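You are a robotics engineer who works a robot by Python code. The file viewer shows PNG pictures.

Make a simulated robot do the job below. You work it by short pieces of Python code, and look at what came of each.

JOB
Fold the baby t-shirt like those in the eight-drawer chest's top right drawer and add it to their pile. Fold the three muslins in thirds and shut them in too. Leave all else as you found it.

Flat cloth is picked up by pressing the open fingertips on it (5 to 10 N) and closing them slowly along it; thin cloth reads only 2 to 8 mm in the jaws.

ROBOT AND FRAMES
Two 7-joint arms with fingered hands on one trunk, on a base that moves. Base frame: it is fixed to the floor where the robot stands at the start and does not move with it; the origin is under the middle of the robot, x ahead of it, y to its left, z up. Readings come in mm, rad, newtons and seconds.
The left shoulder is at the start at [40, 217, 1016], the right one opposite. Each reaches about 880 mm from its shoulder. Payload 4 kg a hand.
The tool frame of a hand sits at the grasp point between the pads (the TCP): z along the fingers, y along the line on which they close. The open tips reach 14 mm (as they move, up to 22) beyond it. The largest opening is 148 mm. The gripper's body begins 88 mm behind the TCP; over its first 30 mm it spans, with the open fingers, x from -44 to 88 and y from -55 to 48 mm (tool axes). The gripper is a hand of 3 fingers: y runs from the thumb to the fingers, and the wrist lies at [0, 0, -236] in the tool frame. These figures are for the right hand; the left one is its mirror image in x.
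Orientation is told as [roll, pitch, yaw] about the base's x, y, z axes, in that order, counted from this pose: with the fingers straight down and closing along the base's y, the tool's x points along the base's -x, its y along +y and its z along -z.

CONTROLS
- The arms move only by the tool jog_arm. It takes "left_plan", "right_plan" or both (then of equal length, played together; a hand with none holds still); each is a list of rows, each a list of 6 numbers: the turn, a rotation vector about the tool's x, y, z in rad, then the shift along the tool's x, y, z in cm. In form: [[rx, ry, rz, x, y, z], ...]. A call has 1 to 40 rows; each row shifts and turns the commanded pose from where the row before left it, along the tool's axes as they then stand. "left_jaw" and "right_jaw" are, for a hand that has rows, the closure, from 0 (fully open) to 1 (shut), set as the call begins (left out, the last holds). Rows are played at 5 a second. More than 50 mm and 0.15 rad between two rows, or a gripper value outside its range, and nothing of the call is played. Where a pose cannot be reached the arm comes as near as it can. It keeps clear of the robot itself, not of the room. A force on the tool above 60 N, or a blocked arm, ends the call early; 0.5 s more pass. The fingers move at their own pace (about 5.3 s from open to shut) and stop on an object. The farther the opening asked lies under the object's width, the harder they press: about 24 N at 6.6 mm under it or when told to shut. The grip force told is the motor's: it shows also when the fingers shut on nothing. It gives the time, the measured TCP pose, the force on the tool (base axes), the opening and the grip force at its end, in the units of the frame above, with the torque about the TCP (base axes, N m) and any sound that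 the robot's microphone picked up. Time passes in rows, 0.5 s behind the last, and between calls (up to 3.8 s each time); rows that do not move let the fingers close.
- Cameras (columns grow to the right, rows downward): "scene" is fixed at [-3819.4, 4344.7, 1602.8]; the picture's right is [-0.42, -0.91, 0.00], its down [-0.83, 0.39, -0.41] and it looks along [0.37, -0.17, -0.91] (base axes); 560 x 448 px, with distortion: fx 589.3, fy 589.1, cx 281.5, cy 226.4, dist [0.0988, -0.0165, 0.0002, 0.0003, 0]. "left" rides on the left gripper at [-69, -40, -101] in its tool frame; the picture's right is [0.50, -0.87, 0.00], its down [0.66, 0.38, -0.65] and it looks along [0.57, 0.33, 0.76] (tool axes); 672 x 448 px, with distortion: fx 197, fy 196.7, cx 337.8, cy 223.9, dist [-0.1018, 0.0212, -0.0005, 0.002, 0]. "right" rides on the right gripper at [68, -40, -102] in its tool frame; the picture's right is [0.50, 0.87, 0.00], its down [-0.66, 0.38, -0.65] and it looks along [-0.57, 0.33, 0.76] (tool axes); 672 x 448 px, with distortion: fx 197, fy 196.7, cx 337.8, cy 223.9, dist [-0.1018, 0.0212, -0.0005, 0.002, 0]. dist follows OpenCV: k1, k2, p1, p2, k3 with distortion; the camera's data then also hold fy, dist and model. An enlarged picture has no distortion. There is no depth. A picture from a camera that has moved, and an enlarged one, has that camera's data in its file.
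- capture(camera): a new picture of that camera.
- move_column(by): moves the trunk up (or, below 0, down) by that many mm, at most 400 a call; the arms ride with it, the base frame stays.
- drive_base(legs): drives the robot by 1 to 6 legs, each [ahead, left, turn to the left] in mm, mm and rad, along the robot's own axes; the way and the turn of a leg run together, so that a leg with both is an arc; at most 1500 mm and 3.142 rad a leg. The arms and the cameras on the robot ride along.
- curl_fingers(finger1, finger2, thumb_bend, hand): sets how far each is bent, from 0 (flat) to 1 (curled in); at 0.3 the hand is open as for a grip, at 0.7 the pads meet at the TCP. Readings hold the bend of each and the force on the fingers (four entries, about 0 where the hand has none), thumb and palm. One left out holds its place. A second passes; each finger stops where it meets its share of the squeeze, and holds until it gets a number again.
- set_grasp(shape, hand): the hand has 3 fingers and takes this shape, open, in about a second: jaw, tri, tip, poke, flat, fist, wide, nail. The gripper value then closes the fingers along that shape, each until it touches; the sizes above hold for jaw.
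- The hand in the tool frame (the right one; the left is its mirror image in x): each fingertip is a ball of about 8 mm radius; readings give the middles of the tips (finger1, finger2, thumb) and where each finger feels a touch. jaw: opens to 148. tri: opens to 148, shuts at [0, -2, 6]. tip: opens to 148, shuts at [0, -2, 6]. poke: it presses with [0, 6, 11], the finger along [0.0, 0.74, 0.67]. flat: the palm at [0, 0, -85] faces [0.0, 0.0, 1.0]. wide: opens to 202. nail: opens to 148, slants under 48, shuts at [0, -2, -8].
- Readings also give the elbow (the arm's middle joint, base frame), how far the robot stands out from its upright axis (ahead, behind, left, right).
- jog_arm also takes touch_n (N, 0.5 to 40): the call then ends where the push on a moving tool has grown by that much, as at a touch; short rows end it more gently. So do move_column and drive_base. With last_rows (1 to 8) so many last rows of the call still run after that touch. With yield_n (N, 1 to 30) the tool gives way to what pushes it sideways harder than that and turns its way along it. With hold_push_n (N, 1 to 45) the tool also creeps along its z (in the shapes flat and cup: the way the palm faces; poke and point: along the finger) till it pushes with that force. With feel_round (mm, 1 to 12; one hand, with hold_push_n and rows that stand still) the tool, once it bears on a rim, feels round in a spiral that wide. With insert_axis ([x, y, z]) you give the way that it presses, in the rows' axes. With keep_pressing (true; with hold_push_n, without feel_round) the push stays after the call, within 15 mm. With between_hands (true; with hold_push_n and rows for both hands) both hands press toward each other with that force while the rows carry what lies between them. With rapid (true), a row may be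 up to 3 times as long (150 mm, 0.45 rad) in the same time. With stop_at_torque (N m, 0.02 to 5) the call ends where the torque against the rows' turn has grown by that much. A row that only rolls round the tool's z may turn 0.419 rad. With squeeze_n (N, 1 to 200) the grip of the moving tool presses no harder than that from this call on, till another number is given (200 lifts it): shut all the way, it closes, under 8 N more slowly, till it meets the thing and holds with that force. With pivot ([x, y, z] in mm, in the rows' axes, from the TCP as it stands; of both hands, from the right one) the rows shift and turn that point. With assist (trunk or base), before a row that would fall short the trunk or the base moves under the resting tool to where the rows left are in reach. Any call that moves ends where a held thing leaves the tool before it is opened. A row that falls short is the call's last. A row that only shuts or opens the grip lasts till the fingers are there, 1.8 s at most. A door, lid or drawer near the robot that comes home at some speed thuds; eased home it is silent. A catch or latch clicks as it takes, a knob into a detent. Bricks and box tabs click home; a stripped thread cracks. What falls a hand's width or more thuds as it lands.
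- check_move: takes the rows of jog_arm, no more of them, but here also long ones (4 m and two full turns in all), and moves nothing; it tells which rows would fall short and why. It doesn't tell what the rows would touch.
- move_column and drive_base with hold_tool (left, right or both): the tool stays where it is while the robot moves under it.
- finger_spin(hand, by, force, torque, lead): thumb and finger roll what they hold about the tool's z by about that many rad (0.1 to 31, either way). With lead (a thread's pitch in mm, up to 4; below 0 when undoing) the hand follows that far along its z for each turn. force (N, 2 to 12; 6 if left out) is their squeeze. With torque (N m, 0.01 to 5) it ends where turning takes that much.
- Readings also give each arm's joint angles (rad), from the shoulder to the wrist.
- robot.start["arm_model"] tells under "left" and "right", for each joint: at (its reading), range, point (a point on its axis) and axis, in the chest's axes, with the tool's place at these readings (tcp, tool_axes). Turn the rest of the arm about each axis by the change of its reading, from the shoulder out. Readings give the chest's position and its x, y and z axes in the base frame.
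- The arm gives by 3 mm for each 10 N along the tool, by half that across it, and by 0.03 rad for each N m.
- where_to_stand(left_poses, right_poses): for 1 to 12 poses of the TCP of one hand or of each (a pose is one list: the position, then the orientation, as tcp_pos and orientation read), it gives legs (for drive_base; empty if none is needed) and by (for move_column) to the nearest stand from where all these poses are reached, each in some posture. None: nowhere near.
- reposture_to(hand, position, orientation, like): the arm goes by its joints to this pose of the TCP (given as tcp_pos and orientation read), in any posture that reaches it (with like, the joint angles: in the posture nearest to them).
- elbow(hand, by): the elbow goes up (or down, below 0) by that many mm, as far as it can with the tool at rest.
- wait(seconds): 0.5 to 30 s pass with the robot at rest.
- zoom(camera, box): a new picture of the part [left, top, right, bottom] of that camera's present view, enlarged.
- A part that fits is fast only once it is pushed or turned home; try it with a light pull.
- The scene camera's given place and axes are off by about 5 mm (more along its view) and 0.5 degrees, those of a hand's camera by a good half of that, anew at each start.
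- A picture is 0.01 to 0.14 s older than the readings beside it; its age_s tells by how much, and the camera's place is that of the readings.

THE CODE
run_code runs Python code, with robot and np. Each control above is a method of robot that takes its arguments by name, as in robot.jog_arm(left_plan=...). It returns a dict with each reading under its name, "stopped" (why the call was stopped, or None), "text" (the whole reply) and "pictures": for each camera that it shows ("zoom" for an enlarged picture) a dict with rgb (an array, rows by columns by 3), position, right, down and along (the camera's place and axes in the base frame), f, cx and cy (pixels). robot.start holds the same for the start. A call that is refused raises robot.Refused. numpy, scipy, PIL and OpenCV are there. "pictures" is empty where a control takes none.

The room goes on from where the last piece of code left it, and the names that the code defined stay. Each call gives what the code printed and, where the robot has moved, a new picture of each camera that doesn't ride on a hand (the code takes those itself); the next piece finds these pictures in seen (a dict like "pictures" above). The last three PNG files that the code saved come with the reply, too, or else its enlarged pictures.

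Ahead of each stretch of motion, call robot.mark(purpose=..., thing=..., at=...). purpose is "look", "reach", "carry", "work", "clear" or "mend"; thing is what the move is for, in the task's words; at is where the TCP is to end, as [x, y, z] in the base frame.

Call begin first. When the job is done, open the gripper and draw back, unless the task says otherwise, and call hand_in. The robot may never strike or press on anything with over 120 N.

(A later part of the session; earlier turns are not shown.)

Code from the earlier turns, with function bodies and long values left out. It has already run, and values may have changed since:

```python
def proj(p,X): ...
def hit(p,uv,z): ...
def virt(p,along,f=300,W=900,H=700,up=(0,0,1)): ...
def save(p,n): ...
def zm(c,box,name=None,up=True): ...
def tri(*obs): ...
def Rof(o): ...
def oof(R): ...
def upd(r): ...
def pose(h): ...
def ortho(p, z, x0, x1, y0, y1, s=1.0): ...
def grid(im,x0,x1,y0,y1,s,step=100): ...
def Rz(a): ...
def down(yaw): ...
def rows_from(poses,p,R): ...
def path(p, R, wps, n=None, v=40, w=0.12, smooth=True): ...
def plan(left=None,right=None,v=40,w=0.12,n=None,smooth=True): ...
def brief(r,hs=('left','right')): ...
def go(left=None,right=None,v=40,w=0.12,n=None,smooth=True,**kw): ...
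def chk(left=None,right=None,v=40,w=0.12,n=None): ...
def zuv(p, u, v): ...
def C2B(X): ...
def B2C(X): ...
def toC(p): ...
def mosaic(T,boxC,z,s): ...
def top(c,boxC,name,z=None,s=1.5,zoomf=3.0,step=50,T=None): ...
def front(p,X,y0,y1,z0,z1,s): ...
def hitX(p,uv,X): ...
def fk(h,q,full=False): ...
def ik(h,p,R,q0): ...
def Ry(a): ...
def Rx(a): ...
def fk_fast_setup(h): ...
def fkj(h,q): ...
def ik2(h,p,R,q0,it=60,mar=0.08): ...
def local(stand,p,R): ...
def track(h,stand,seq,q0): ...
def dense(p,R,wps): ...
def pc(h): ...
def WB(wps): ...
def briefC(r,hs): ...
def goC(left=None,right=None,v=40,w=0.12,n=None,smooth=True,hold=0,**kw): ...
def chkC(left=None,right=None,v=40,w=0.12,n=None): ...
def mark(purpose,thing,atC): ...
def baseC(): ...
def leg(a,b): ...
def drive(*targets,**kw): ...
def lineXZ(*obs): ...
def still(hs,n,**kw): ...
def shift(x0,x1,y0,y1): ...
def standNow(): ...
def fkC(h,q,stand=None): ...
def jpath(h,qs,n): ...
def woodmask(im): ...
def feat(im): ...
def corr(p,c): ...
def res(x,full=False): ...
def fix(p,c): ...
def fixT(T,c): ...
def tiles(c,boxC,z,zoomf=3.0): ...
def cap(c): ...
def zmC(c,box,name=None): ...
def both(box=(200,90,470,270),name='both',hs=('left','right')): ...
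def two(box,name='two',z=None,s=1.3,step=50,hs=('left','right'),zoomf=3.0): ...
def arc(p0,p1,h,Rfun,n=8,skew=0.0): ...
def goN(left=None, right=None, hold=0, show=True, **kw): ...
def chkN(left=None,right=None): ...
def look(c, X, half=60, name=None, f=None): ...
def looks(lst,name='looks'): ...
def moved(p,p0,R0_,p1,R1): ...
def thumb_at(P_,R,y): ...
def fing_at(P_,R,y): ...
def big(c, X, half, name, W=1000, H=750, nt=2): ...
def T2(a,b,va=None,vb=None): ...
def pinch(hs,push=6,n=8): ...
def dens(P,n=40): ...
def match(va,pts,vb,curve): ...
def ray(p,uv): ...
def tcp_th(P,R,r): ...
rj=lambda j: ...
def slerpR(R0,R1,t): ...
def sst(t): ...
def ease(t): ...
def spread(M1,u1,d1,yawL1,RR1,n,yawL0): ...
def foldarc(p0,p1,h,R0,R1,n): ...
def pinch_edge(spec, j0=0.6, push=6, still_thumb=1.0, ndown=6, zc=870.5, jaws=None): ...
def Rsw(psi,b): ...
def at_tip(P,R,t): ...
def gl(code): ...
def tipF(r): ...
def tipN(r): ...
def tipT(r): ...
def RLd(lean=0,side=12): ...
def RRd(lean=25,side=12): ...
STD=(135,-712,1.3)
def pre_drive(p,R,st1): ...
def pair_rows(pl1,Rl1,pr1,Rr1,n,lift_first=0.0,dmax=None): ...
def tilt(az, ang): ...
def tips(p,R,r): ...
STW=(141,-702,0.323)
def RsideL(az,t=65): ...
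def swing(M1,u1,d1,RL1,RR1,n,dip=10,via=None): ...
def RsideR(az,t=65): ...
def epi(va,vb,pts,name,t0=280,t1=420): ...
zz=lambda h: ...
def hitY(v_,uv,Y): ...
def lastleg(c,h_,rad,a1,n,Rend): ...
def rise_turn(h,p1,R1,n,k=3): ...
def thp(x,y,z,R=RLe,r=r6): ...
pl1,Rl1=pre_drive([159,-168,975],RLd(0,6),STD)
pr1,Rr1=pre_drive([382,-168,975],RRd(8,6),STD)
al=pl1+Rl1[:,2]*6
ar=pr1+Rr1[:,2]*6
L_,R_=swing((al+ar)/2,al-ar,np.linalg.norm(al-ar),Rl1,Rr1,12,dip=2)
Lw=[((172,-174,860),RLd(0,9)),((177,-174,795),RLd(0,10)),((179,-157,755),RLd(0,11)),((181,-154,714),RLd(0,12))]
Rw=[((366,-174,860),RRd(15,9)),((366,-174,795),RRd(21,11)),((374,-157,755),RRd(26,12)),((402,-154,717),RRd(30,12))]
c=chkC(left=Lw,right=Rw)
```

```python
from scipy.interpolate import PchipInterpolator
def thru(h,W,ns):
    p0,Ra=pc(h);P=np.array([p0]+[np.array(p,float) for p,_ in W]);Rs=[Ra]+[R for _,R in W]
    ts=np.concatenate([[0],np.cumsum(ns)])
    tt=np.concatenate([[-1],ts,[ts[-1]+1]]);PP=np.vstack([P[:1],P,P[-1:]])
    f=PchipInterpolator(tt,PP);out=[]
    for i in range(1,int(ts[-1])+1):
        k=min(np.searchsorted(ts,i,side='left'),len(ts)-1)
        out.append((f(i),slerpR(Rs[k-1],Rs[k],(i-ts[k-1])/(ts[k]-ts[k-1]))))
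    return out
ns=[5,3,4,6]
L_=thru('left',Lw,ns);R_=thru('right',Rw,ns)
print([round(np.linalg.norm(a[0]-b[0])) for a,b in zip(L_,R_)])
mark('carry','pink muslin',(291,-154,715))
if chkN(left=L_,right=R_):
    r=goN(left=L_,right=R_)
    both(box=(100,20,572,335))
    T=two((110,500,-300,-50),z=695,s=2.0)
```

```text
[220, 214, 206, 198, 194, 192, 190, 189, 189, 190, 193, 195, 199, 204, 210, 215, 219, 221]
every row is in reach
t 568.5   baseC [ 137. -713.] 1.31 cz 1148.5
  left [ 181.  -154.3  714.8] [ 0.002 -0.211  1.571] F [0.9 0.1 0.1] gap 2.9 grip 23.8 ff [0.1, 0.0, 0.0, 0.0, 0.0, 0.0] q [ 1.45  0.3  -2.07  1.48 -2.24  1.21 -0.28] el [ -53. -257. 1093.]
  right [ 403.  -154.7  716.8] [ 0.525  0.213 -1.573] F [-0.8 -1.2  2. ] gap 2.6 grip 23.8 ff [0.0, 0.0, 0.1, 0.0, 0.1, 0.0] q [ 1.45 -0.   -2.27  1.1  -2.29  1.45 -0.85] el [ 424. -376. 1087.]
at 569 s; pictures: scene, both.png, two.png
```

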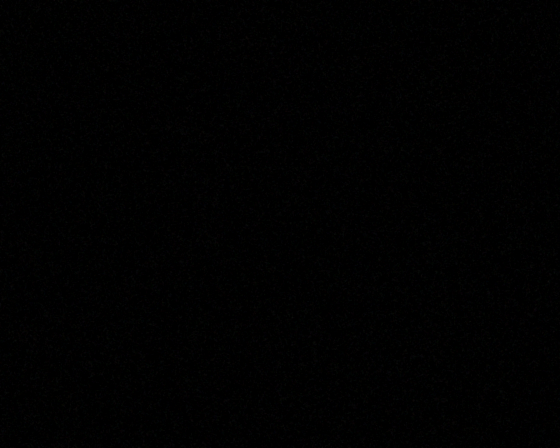

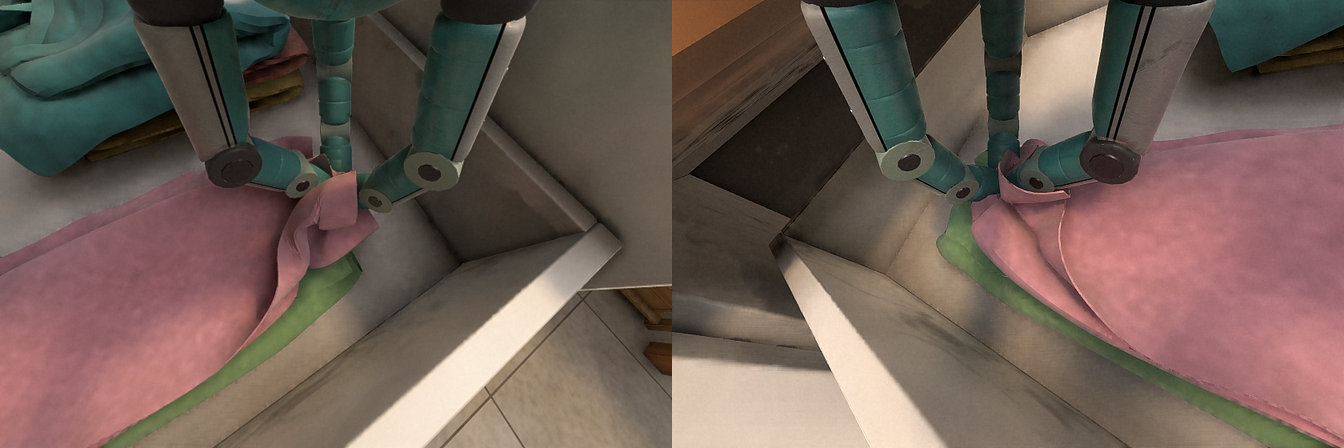

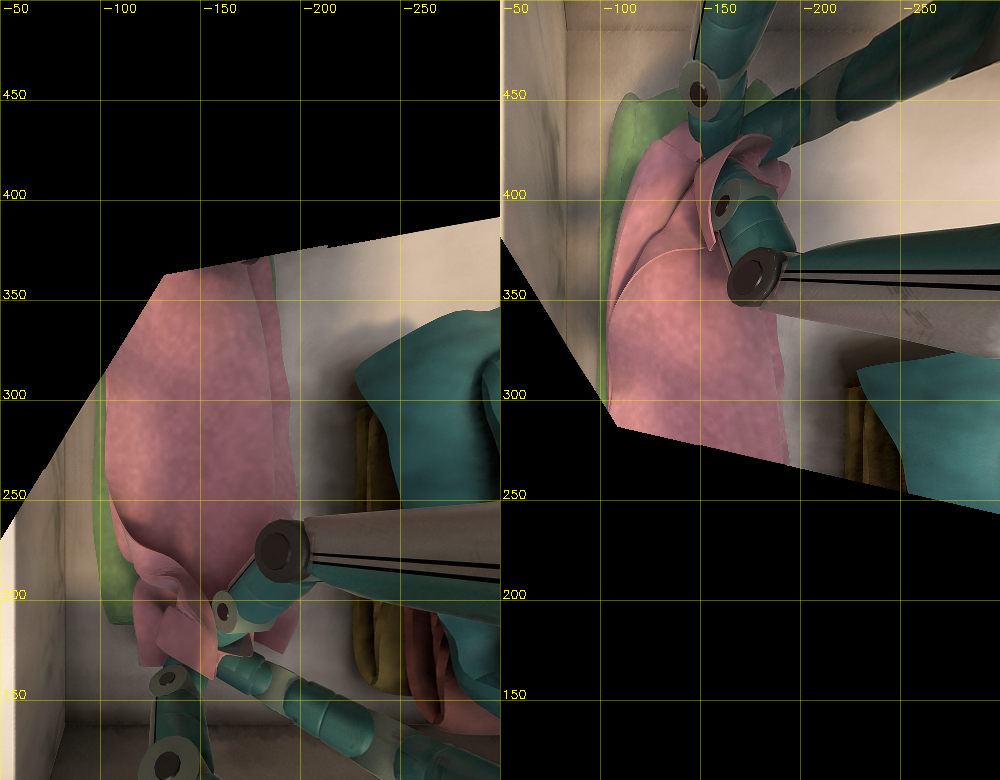

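```python
pl,Rl=pc('left');pr,Rr=pc('right')
mark('clear','pink muslin',(290,-160,880))
n=8
L_=[(pl+np.array([-2,0,6])*ease(i/n),Rl) for i in range(1,n+1)]
R_=[(pr+np.array([-3,0,11])*ease(i/n),Rr) for i in range(1,n+1)]
r=goN(left=L_,right=R_,left_jaw=0.7,right_jaw=0.7)
both(box=(100,20,572,335))
T=two((110,500,-300,-50),z=695,s=2.0)
```

```text
t 571.3   baseC [ 137. -713.] 1.31 cz 1148.5
  left [ 179.1 -153.8  720. ] [ 0.002 -0.211  1.571] F [-0.  -0.4  0.3] gap 42.9 grip 0.0 ff [0.1, 0.1, 0.1, 0.0, 0.0, 0.0] q [ 1.46  0.31 -2.07  1.5  -2.23  1.22 -0.28] el [ -56. -256. 1097.]
  right [ 400.  -154.3  727.7] [ 0.525  0.213 -1.573] F [ 0.3 -1.3  1.1] gap 45.8 grip 0.1 ff [0.1, 0.0, 0.0, 0.0, 0.0, 0.0] q [ 1.48 -0.   -2.26  1.13 -2.28  1.47 -0.85] el [ 425. -374. 1096.]
at 571 s; pictures: scene, both.png, two.png
```

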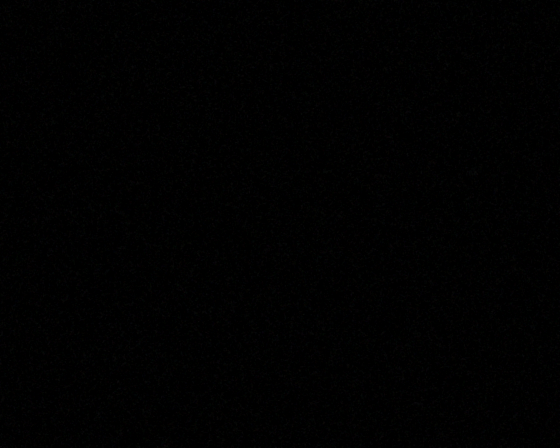

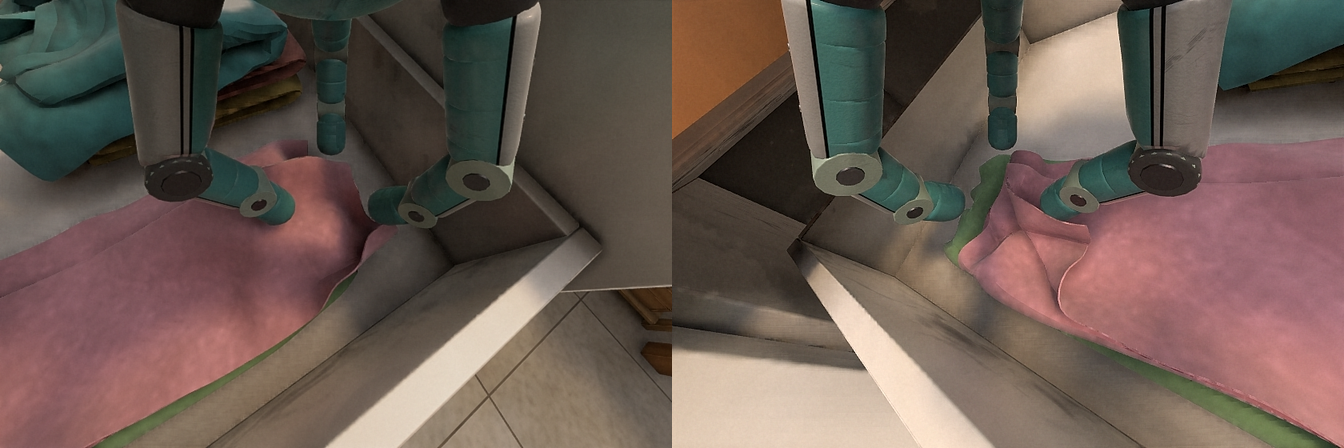

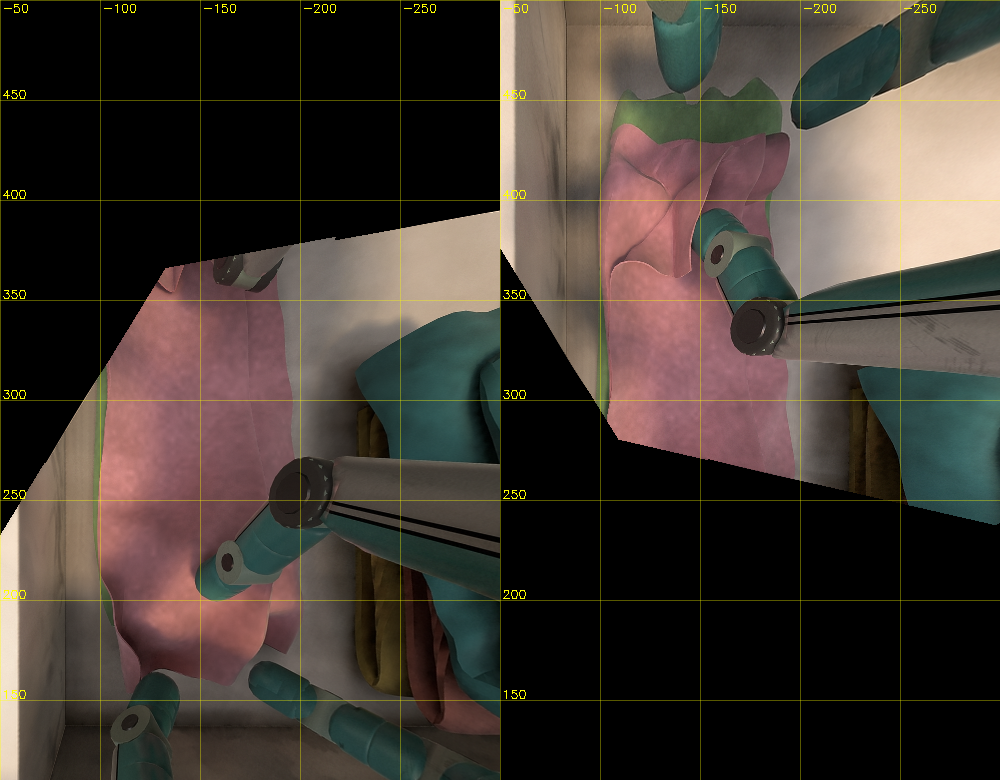

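```python
vb=big('right',(392,-140,700),75,'b')
va=big('left',(375,-140,700),80,'a')
p,R=pc('right');r7=rj(0.7)
print([np.round(p+R@t(r7),1) for t in (tipF,tipN,tipT)],vb['position'],va['position'])
```

```text
[array([ 415.8, -129.8,  735.3]), array([ 415.7, -179.7,  724.5]), array([ 377.5, -150. ,  708.2])] [ 316.33782599 -100.92002451  807.32692506] [ 220.24271471 -106.28771271  834.09276982]
at 571 s; pictures: b.png, a.png
```

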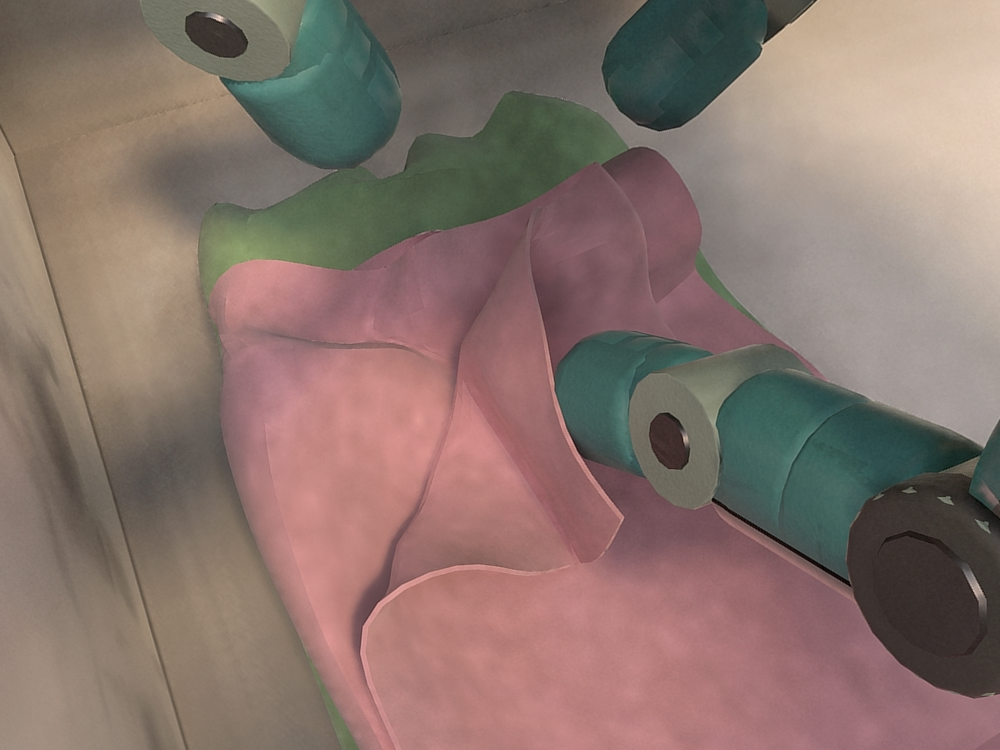

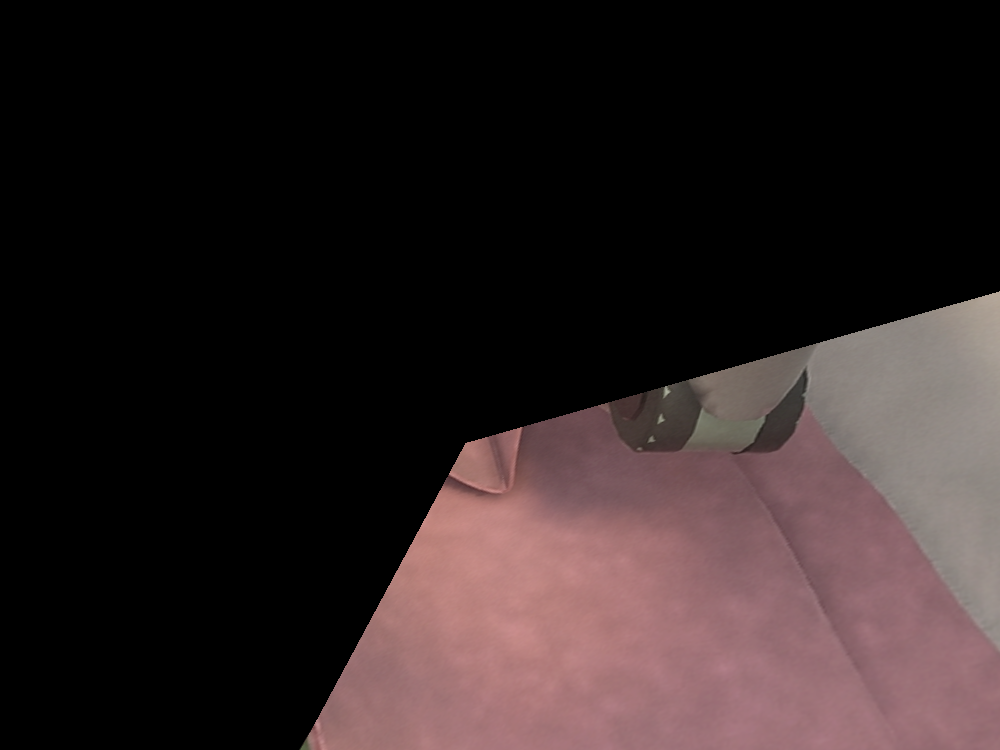

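```python
def thR(P,lean,side=12,r=rj(0.74)):
    R=RRd(lean,side);return (tcp_th(P,R,r),R)
Rw=[thR((380,-143,707),33),thR((390,-128,707.5),37),thR((401,-116,709),40),thR((398,-117,721),40)]
for p,R in Rw:
    d=np.array([411,p[1],820])-p;print(np.round(p),round(d@R[:,1]),round(-d@R[:,2]))
Lw=[((177,-156,745),RLd(0,12)),((174,-162,800),RLd(0,10)),((160,-170,860),RLd(0,8)),((150,-175,890),RLd(0,6))]
ns=[2,3,3,3]
L_=thru('left',Lw,ns);R_=thru('right',Rw,ns)
mark('work','pink muslin corner',Rw[2][0])
if chkN(left=L_,right=R_):
    r=goN(left=L_,right=R_,right_jaw=0.74)
    vb=big('right',(400,-140,700),75,'b')
    T=two((110,500,-300,-50),z=695,s=2.0)
```

```text
[ 399. -147.  726.] 60 71
[ 408. -132.  728.] 57 70
[ 417. -120.  730.] 52 71
[ 414. -121.  742.] 46 61
left hand would fall short: row 5, 6, 7, 8 (row 5: the arm would meet the other arm; short by 18.0 mm and 0.017 rad; another posture of the arm reaches the last pose; with assist the robot looks for a place from which the rows are in reach)
right hand would fall short: row 5 (row 5: the arm would meet the other arm; short by 5.0 mm and 0.017 rad; another posture of the arm reaches the last pose; with assist the robot looks for a place from which the rows are in reach)
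at 571 s; pictures: scene
```

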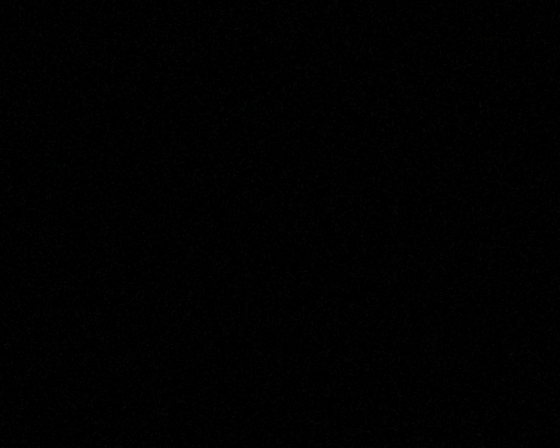

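```python
Lw=[((177,-156,750),RLd(0,12)),((172,-162,825),RLd(0,10)),((140,-170,875),RLd(0,8)),((110,-175,900),RLd(0,6))]
L_=thru('left',Lw,[2,3,3,4])
R_=[pc('right')]*6+thru('right',Rw,[2,3,3,3])
L_=L_+[L_[-1]]*(len(R_)-len(L_))
if chkN(left=L_,right=R_):
    r=goN(left=L_,right=R_,right_jaw=0.74)
    vb=big('right',(400,-140,700),75,'b')
    T=two((110,500,-300,-50),z=695,s=2.0)
```

```text
every row is in reach
t 575.7   baseC [ 137. -713.] 1.31 cz 1149.3
  left [ 109.3 -175.4  900.5] [-0.    -0.105  1.569] F [ 0.2 -0.1 -0.4] gap 42.9 grip 0.1 ff [0.0, 0.0, 0.1, 0.1, 0.1, 0.0] q [ 1.84  0.57 -2.    1.82 -1.95  1.46 -0.52] el [-150. -271. 1223.]
  right [ 413.7 -121.2  742.1] [ 0.695  0.208 -1.569] F [ 0.1 -1.5  0.8] gap 38.1 grip 0.0 ff [0.0, 0.0, 0.1, 0.0, 0.0, 0.0] q [ 1.4  -0.14 -2.29  0.78 -2.33  1.59 -1.07] el [ 373. -374. 1070.]
at 576 s; pictures: scene, b.png, two.png
```

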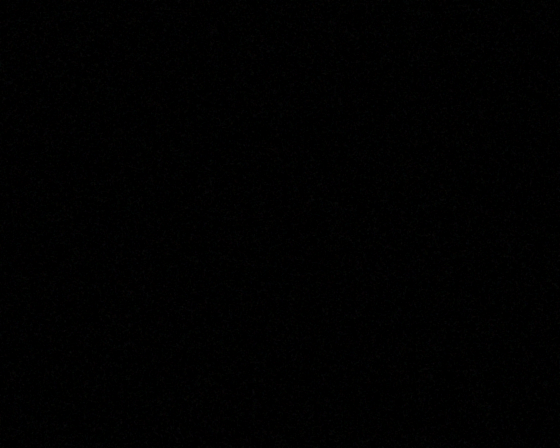

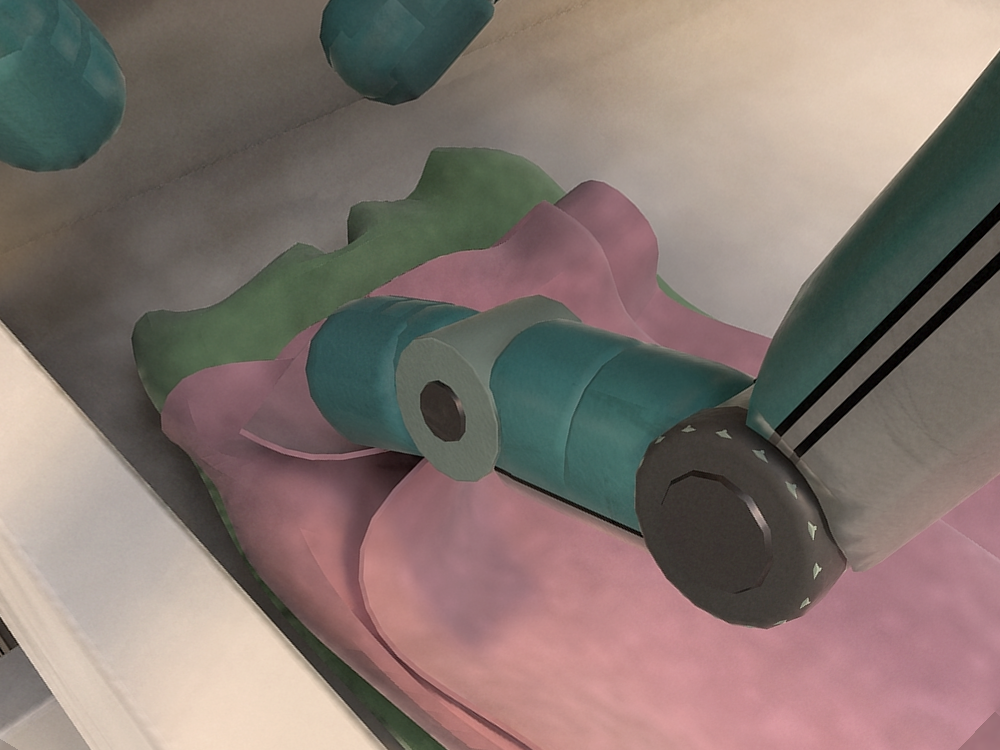

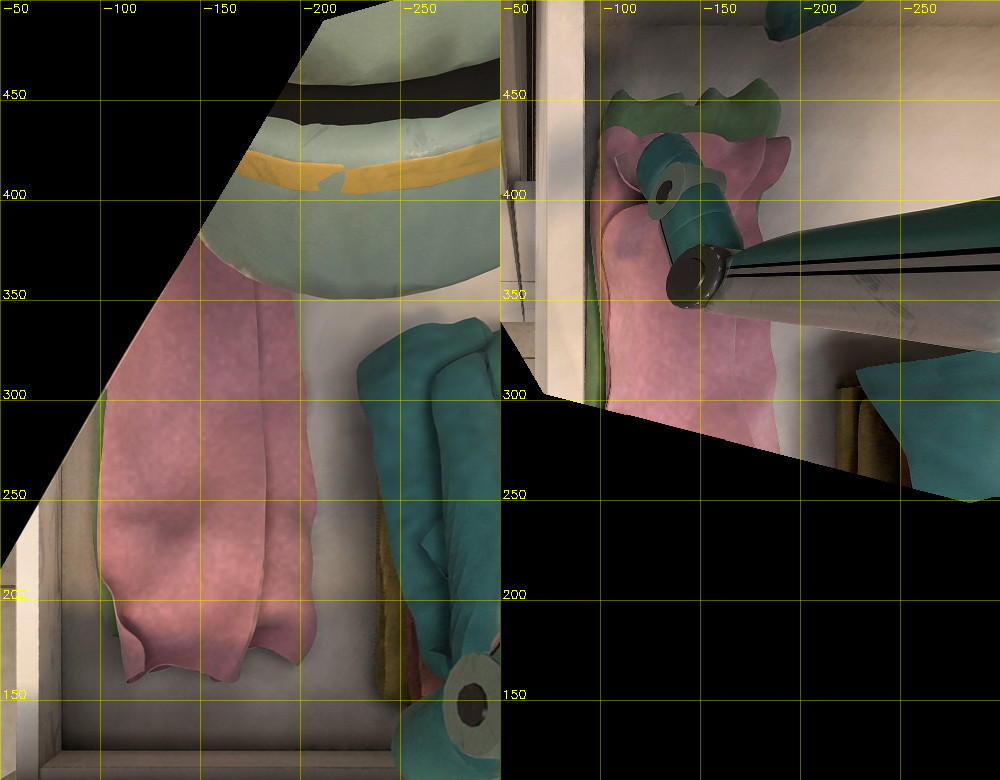

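```python
Rw=[((402,-124,755),RRd(40,12)),((378,-135,782),RRd(35,12)),((356,-152,825),RRd(22,9)),((350,-165,880),RRd(10,6)),((355,-168,935),RRd(4,4))]
R_=thru('right',Rw,[2,2,3,3,4])
mark('clear','pink muslin',Rw[-1][0])
if chkN(right=R_):
    r=goN(right=R_)
    T=two((110,500,-440,-50),z=700,s=1.7)
    vb=big('right',(750,-70,865),200,'b')
```

```text
every row is in reach
t 579.0   baseC [ 137. -713.] 1.31 cz 1149.3
  right [ 355.3 -168.3  935.9] [ 0.07   0.07  -1.569] F [-0.3 -0.4  0.5] gap 38.1 grip 0.1 ff [0.1, 0.0, 0.0, 0.0, 0.0, 0.0] q [ 1.79  0.26 -1.88  1.36 -1.9   1.64 -1.26] el [ 509. -406. 1220.]
at 579 s; pictures: scene, two.png, b.png
```

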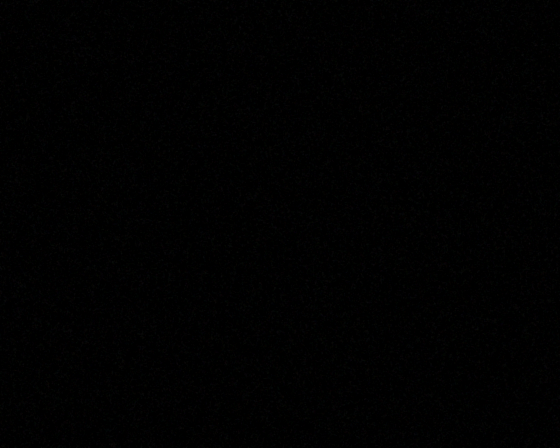

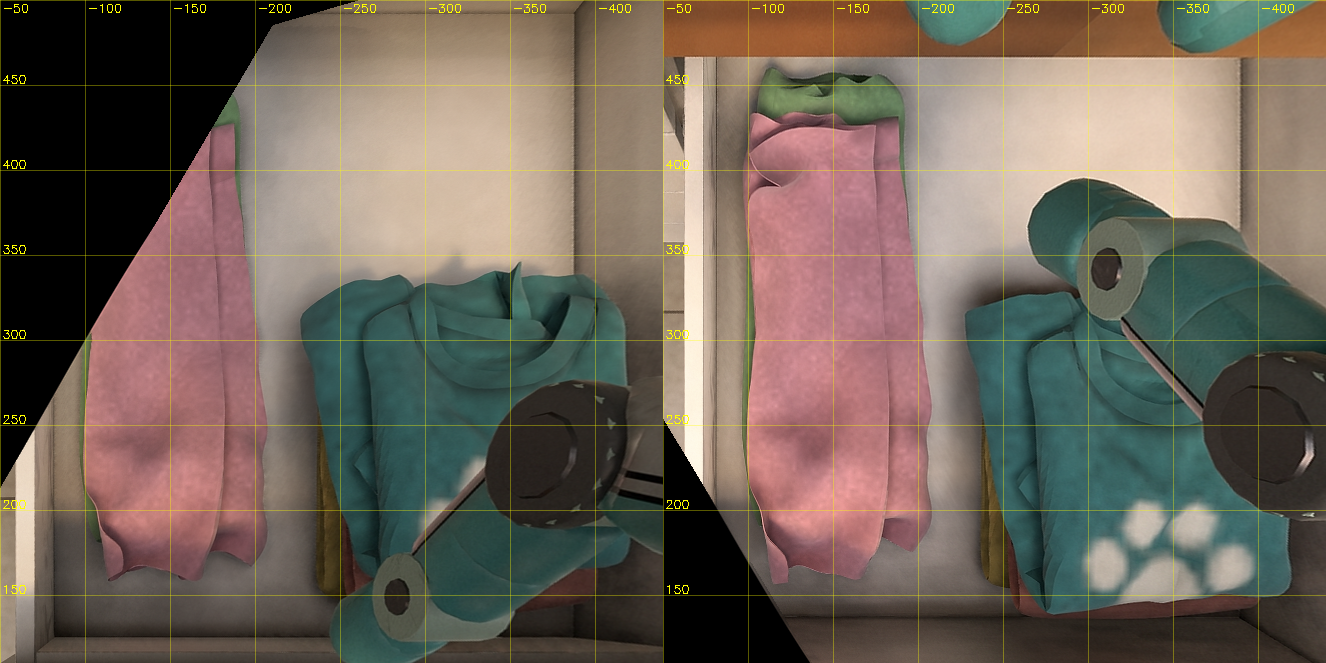

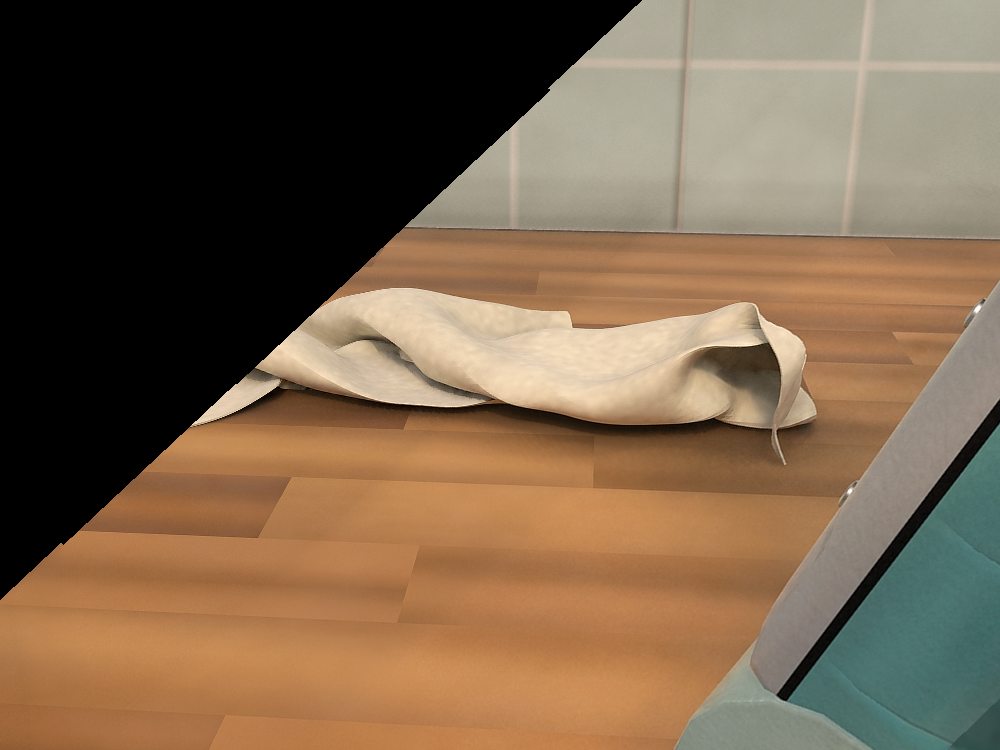

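```python
v_far=vb
mark('reach','cream muslin',(675,-175,935))
r=drive(STW)
RLc=tilt(15,22)@down(np.pi)
Lw=[((678,-180,935),RLc)]
Rw=[((570,-690,985),RsideR(85,68))]
print(chkC(left=Lw,right=Rw)['text'])
```

```text
[[10.82  4.78 -0.99]]
t 582.3   baseC [ 139. -702.] 0.322 cz 1149.3
  left [ 576.  -386.3  900. ] [-0.    -0.105  0.579] F [ 0.2  0.9 -0.2] gap 42.9 grip 0.1 ff [0.0, 0.0, 0.1, 0.1, 0.0, 0.0] q [ 1.84  0.56 -2.    1.82 -1.95  1.46 -0.52] el [ 354. -222. 1222.]
  right [ 716.4 -587.1  935.4] [ 0.071  0.07  -2.56 ] F [-0.5 -0.3  0.8] gap 38.1 grip 0.0 ff [0.0, 0.1, 0.0, 0.0, 0.1, 0.0] q [ 1.79  0.26 -1.88  1.36 -1.9   1.64 -1.26] el [ 602. -846. 1220.]
every row is in reach
every row is in reach
left fingertips at the last pose, as now bent (base frame): [[684.0, -5.0, 919.0], [731.0, 8.0, 938.0], [694.0, 44.0, 933.0]]
right fingertips at the last pose, as now bent (base frame): [[726.0, -511.0, 962.0], [724.0, -494.0, 1004.0], [766.0, -495.0, 983.0]]
at 582 s; pictures: scene
```

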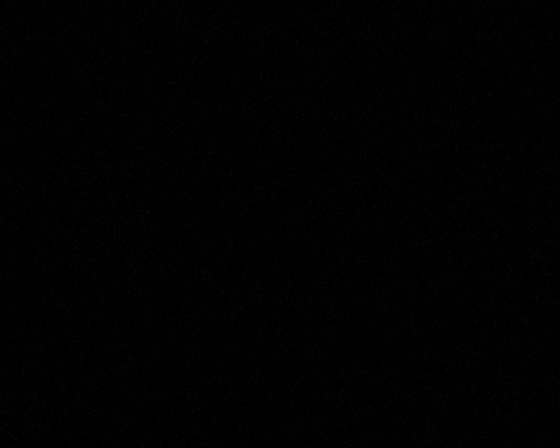

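```python
r=goC(left=Lw,right=Rw,left_jaw=0.72,right_jaw=0.74)
va=big('left',(725,-172,870),70,'a')
vb=big('right',(725,-172,870),90,'b')
```

```text
t 588.2   baseC [ 139. -702.] 0.322 cz 1148.7
  left [ 678.  -180.4  935.2] [-0.106  0.373  3.12 ] F [-0.4 -0.4  0.6] gap 40.3 grip 0.1 ff [0.2, 0.1, 0.1, 0.0, 0.0, 0.0] q [ 1.64  0.75 -1.68  1.28 -2.09  1.4   1.41] el [ 310. -179. 1167.]
  right [ 570.  -690.3  985.7] [-0.005 -1.183  1.49 ] F [ 0.9  0.8 -0.4] gap 38.1 grip 0.1 ff [0.0, 0.0, 0.1, 0.1, 0.0, 0.0] q [ 1.07  1.26 -1.27  2.37 -1.72  0.43  1.24] el [  473. -1177.  1090.]
at 588 s; pictures: scene, a.png, b.png
```

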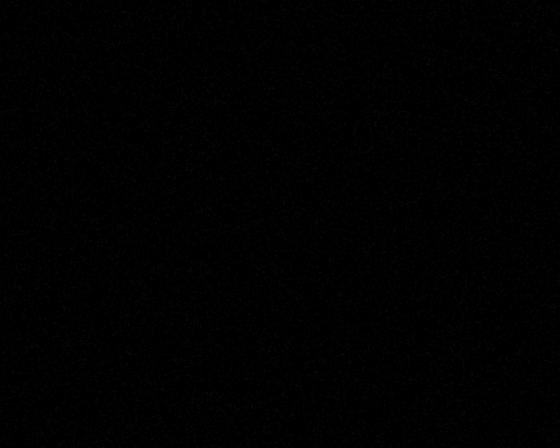

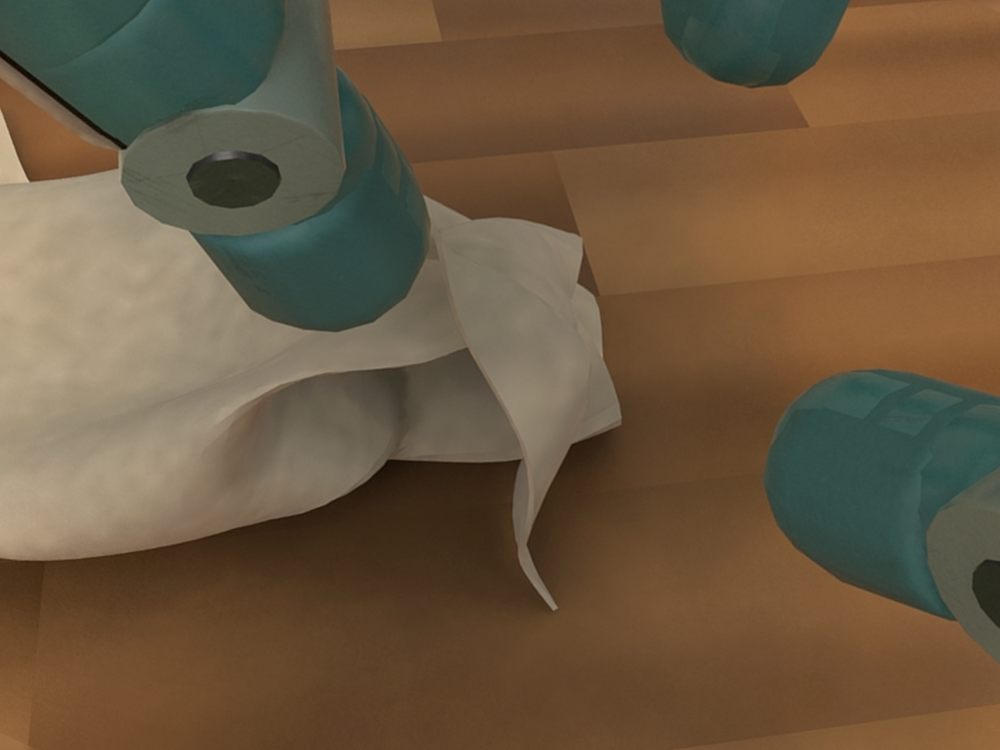

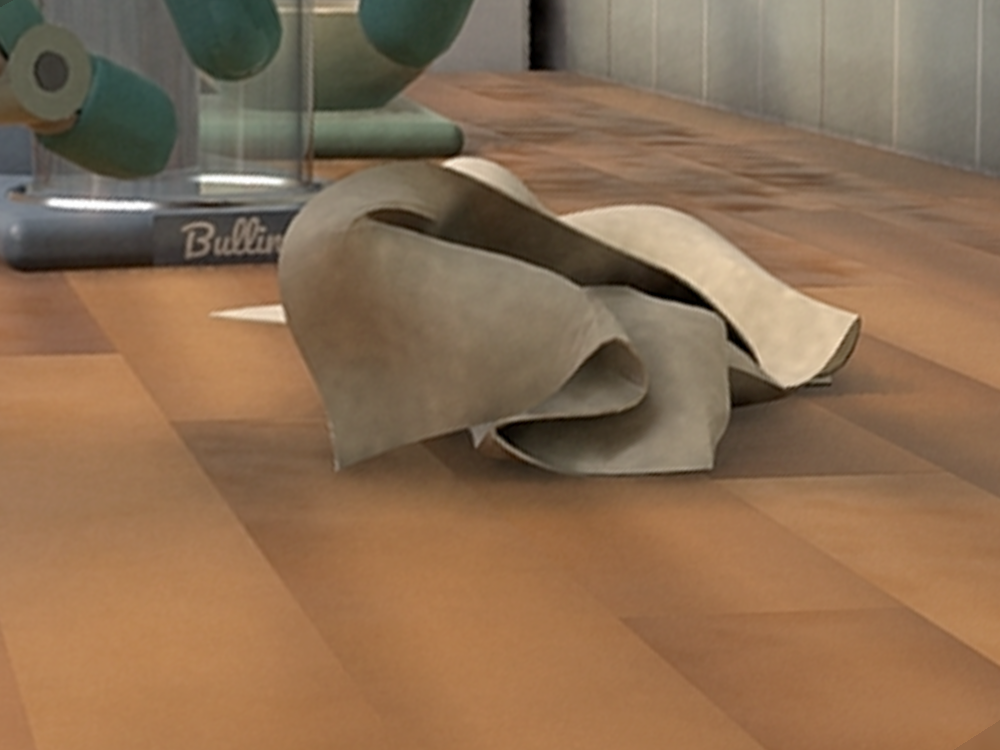

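```python
print(tri((va,(556,609)),(vb,(336,470))))
print(tri((v_far,(785,464)),(vb,(336,470))))
up_a=[(556,609),(522,545),(528,470),(510,415),(470,350),(447,280),(436,232)]
for uv in [(336,470),(328,415),(295,335),(279,262),(300,205),(420,442),(490,422),(560,385),(610,340)]:
    print(uv,np.round(hitY(vb,uv,-174)),np.round(proj(va,np.array([hitY(vb,uv,y) for y in (-165,-170,-175,-180)]))).tolist())
for uv in [(490,422),(495,432),(712,468),(560,470)]: print(uv,np.round(hitY(vb,uv,-185)))
```

```text
(array([ 694.92905682, -174.71223539,  854.26477898]), [0.3263900377547885, 0.3263900377549584])
(array([ 694.93467653, -175.57148256,  855.04490848]), [0.9232635958400499, 0.9232635958401761])
(336, 470) [ 695. -174.  854.] [[483.0, 622.0], [521.0, 618.0], [559.0, 614.0], [597.0, 609.0]]
(328, 415) [ 693. -174.  864.] [[484.0, 581.0], [523.0, 577.0], [563.0, 573.0], [603.0, 569.0]]
(295, 335) [ 688. -174.  878.] [[490.0, 539.0], [533.0, 535.0], [576.0, 530.0], [619.0, 526.0]]
(279, 262) [ 685. -174.  891.] [[493.0, 478.0], [539.0, 474.0], [585.0, 470.0], [631.0, 466.0]]
(300, 205) [ 689. -174.  901.] [[488.0, 387.0], [534.0, 383.0], [581.0, 380.0], [629.0, 376.0]]
(420, 442) [ 710. -174.  859.] [[466.0, 513.0], [502.0, 510.0], [539.0, 506.0], [576.0, 503.0]]
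(490, 422) [ 723. -174.  862.] [[452.0, 432.0], [488.0, 429.0], [523.0, 426.0], [559.0, 423.0]]
(560, 385) [ 736. -174.  868.] [[439.0, 339.0], [474.0, 337.0], [509.0, 334.0], [544.0, 332.0]]
(610, 340) [ 745. -174.  876.] [[430.0, 257.0], [464.0, 255.0], [499.0, 253.0], [534.0, 251.0]]
(490, 422) [ 721. -185.  863.]
(495, 432) [ 722. -185.  862.]
(712, 468) [ 761. -185.  854.]
(560, 470) [ 733. -185.  854.]
at 588 s; pictures: none, as the robot has not moved
```

```python
RLc=tilt(5,30)@down(np.pi)
Lw=[((670,-178,903),tilt(9,28)@down(np.pi)),((682,-176,887),RLc),((704,-176,883),RLc)]
L_=thru('left',Lw,[3,2,4])
mark('reach','cream muslin corner',Lw[-1][0])
if chkN(left=L_):
    r=goN(left=L_,left_jaw=0.74)
    va=big('left',(710,-172,878),60,'a')
    vb=big('right',(715,-172,875),80,'b')
```

```text
every row is in reach
t 590.4   baseC [ 139. -702.] 0.322 cz 1148.7
  left [ 703.3 -176.   883.1] [-0.049  0.515  3.129] F [-0.3 -0.3  0.5] gap 38.1 grip 0.1 ff [0.0, 0.1, 0.0, 0.0, 0.0, 0.0] q [ 1.47  0.76 -1.58  1.23 -2.06  1.13  1.46] el [ 305. -177. 1120.]
at 590 s; pictures: scene, a.png, b.png
```

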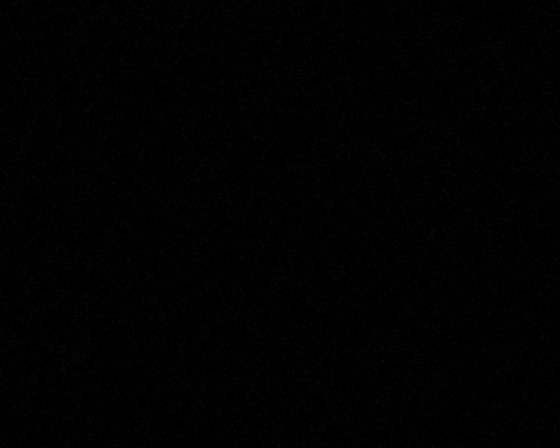

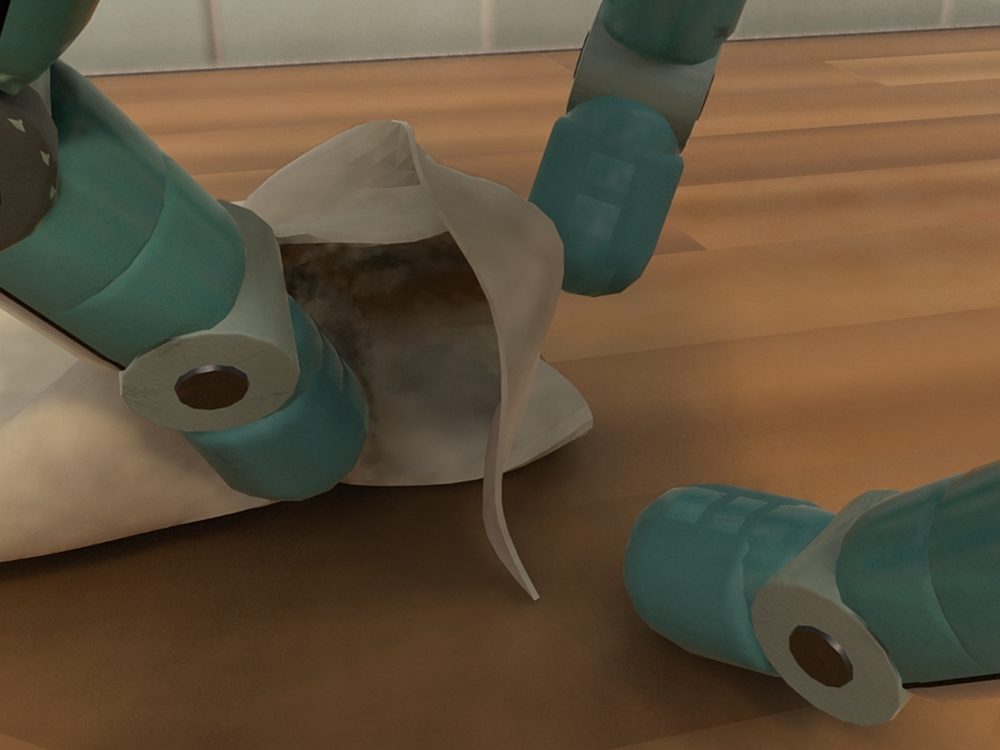

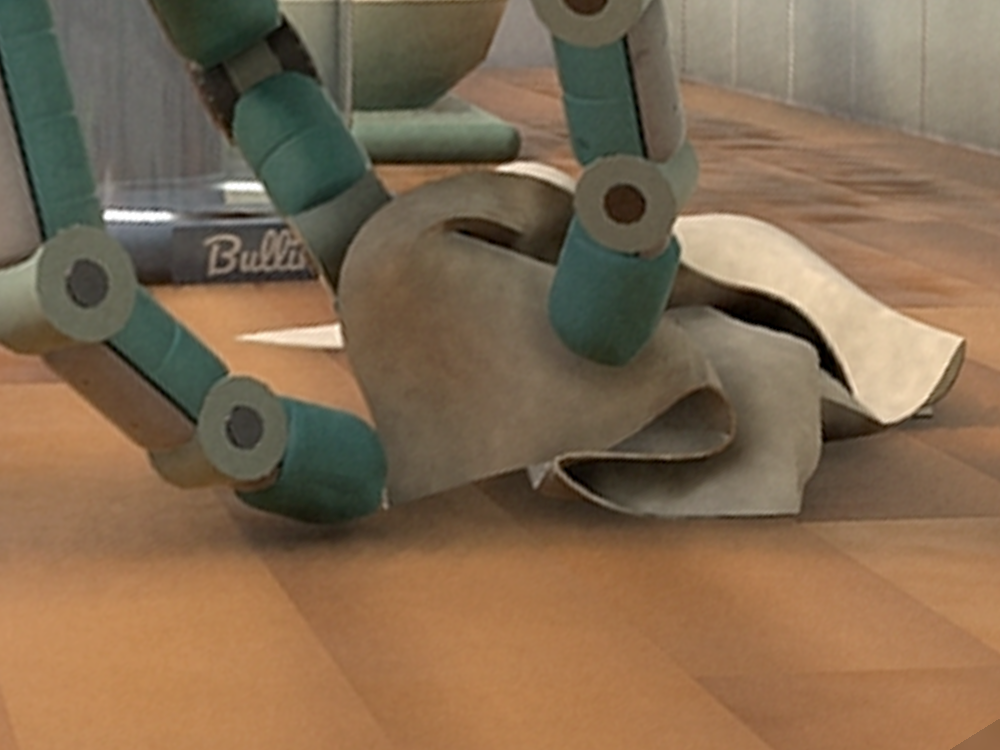

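```python
p,R=pc('left')
n=8
r=goN(left=[(p+np.array([2,2,0.5])*ease(min(1,i/5)),R) for i in range(1,n+1)],left_jaw=1.0,squeeze_n=15)
print([l for l in r['text'].split('\n') if l.startswith('left_bend') or l.startswith('left_fingertips')])
va=big('left',(710,-172,878),60,'a')
vb=big('right',(715,-172,875),80,'b')
```

```text
t 593.8   baseC [ 139. -702.] 0.322 cz 1148.7
  left [ 705.1 -174.5  883. ] [-0.049  0.515  3.129] F [-0.7 -0.1  0. ] gap 0.0 grip 15.3 ff [0.1, 0.1, 0.1, 0.0, 0.0, 0.1] q [ 1.47  0.76 -1.58  1.22 -2.06  1.13  1.45] el [ 307. -178. 1120.]
  >> left_mean force: [-0.63, -0.38, 0.13]
  >> right_mean force: [0.68, 0.69, -0.35]
['left_bend: [0.69, 0.69, 0.7]', 'left_fingertips: [[-7.6, 6.2, 7.0], [7.1, 6.1, 7.9], [-0.2, -5.1, 7.5]]']
at 594 s; pictures: scene, a.png, b.png
```

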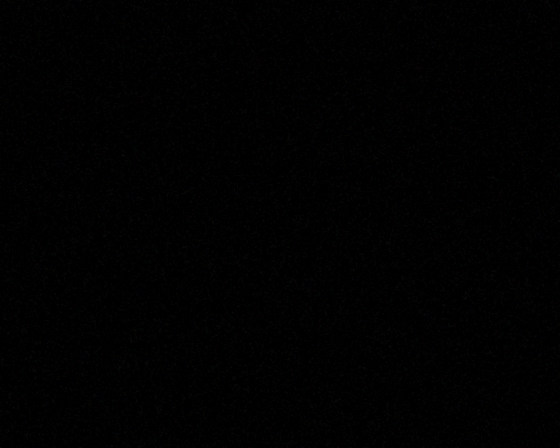

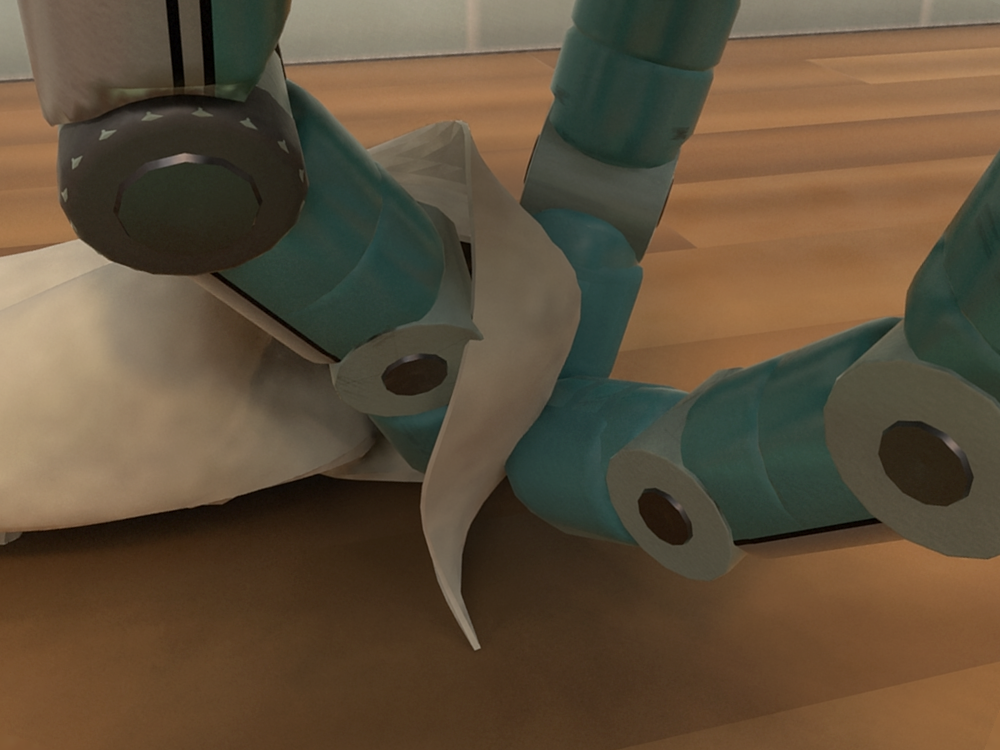

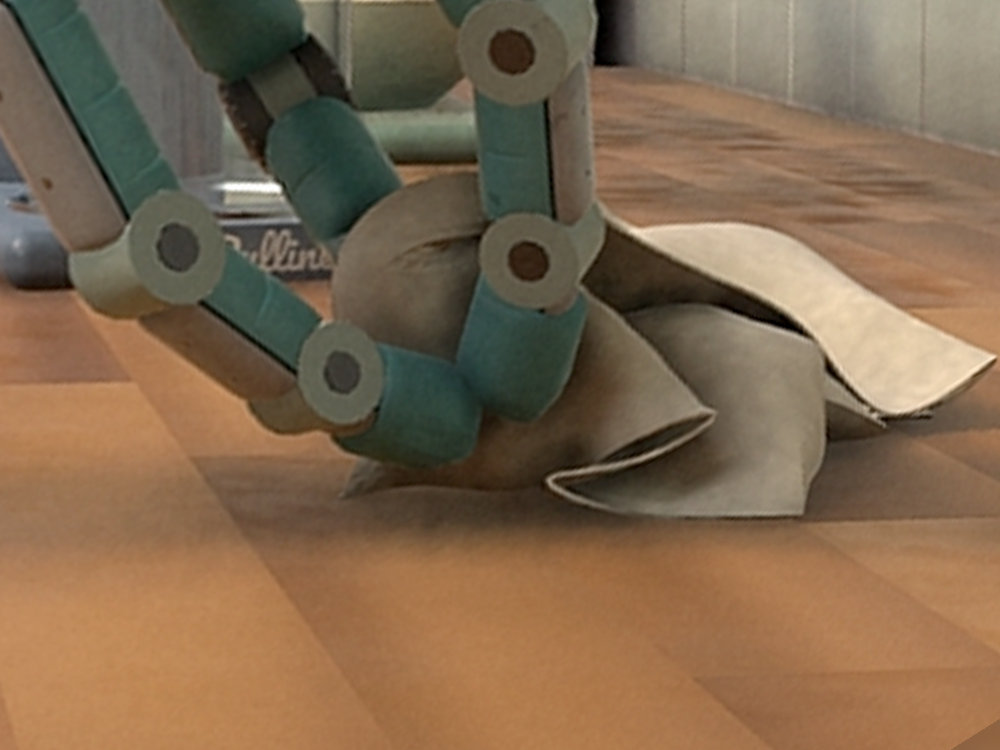

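```python
RLh=tilt(90,15)@down(np.pi/2)
Lw=[((698,-185,975),tilt(5,20)@down(np.radians(168))),((660,-290,1130),tilt(30,10)@down(np.radians(132))),((590,-470,1250),RLh)]
L_=thru('left',Lw,[6,8,10])
mark('carry','cream muslin',Lw[-1][0])
if chkN(left=L_):
    r=goN(left=L_,hold=3)
    vb=big('right',(590,-480,1060),290,'b',W=900,H=1000)
```

```text
every row is in reach
t 600.2   baseC [ 139. -702.] 0.322 cz 1148.7
  left [ 589.  -470.2 1249.1] [-0.002 -0.267  1.574] F [0.4 0.1 0.4] gap 0.0 grip 14.9 ff [0.0, 0.0, 0.0, 0.1, 0.0, 0.0] q [ 2.43  0.09 -2.    1.12 -1.78  2.34 -0.34] el [ 345. -400. 1418.]
  >> left_mean force: [0.31, 0.37, 0.06]
  >> right_mean force: [0.79, 0.66, -0.01]
at 601 s; pictures: scene, b.png
```

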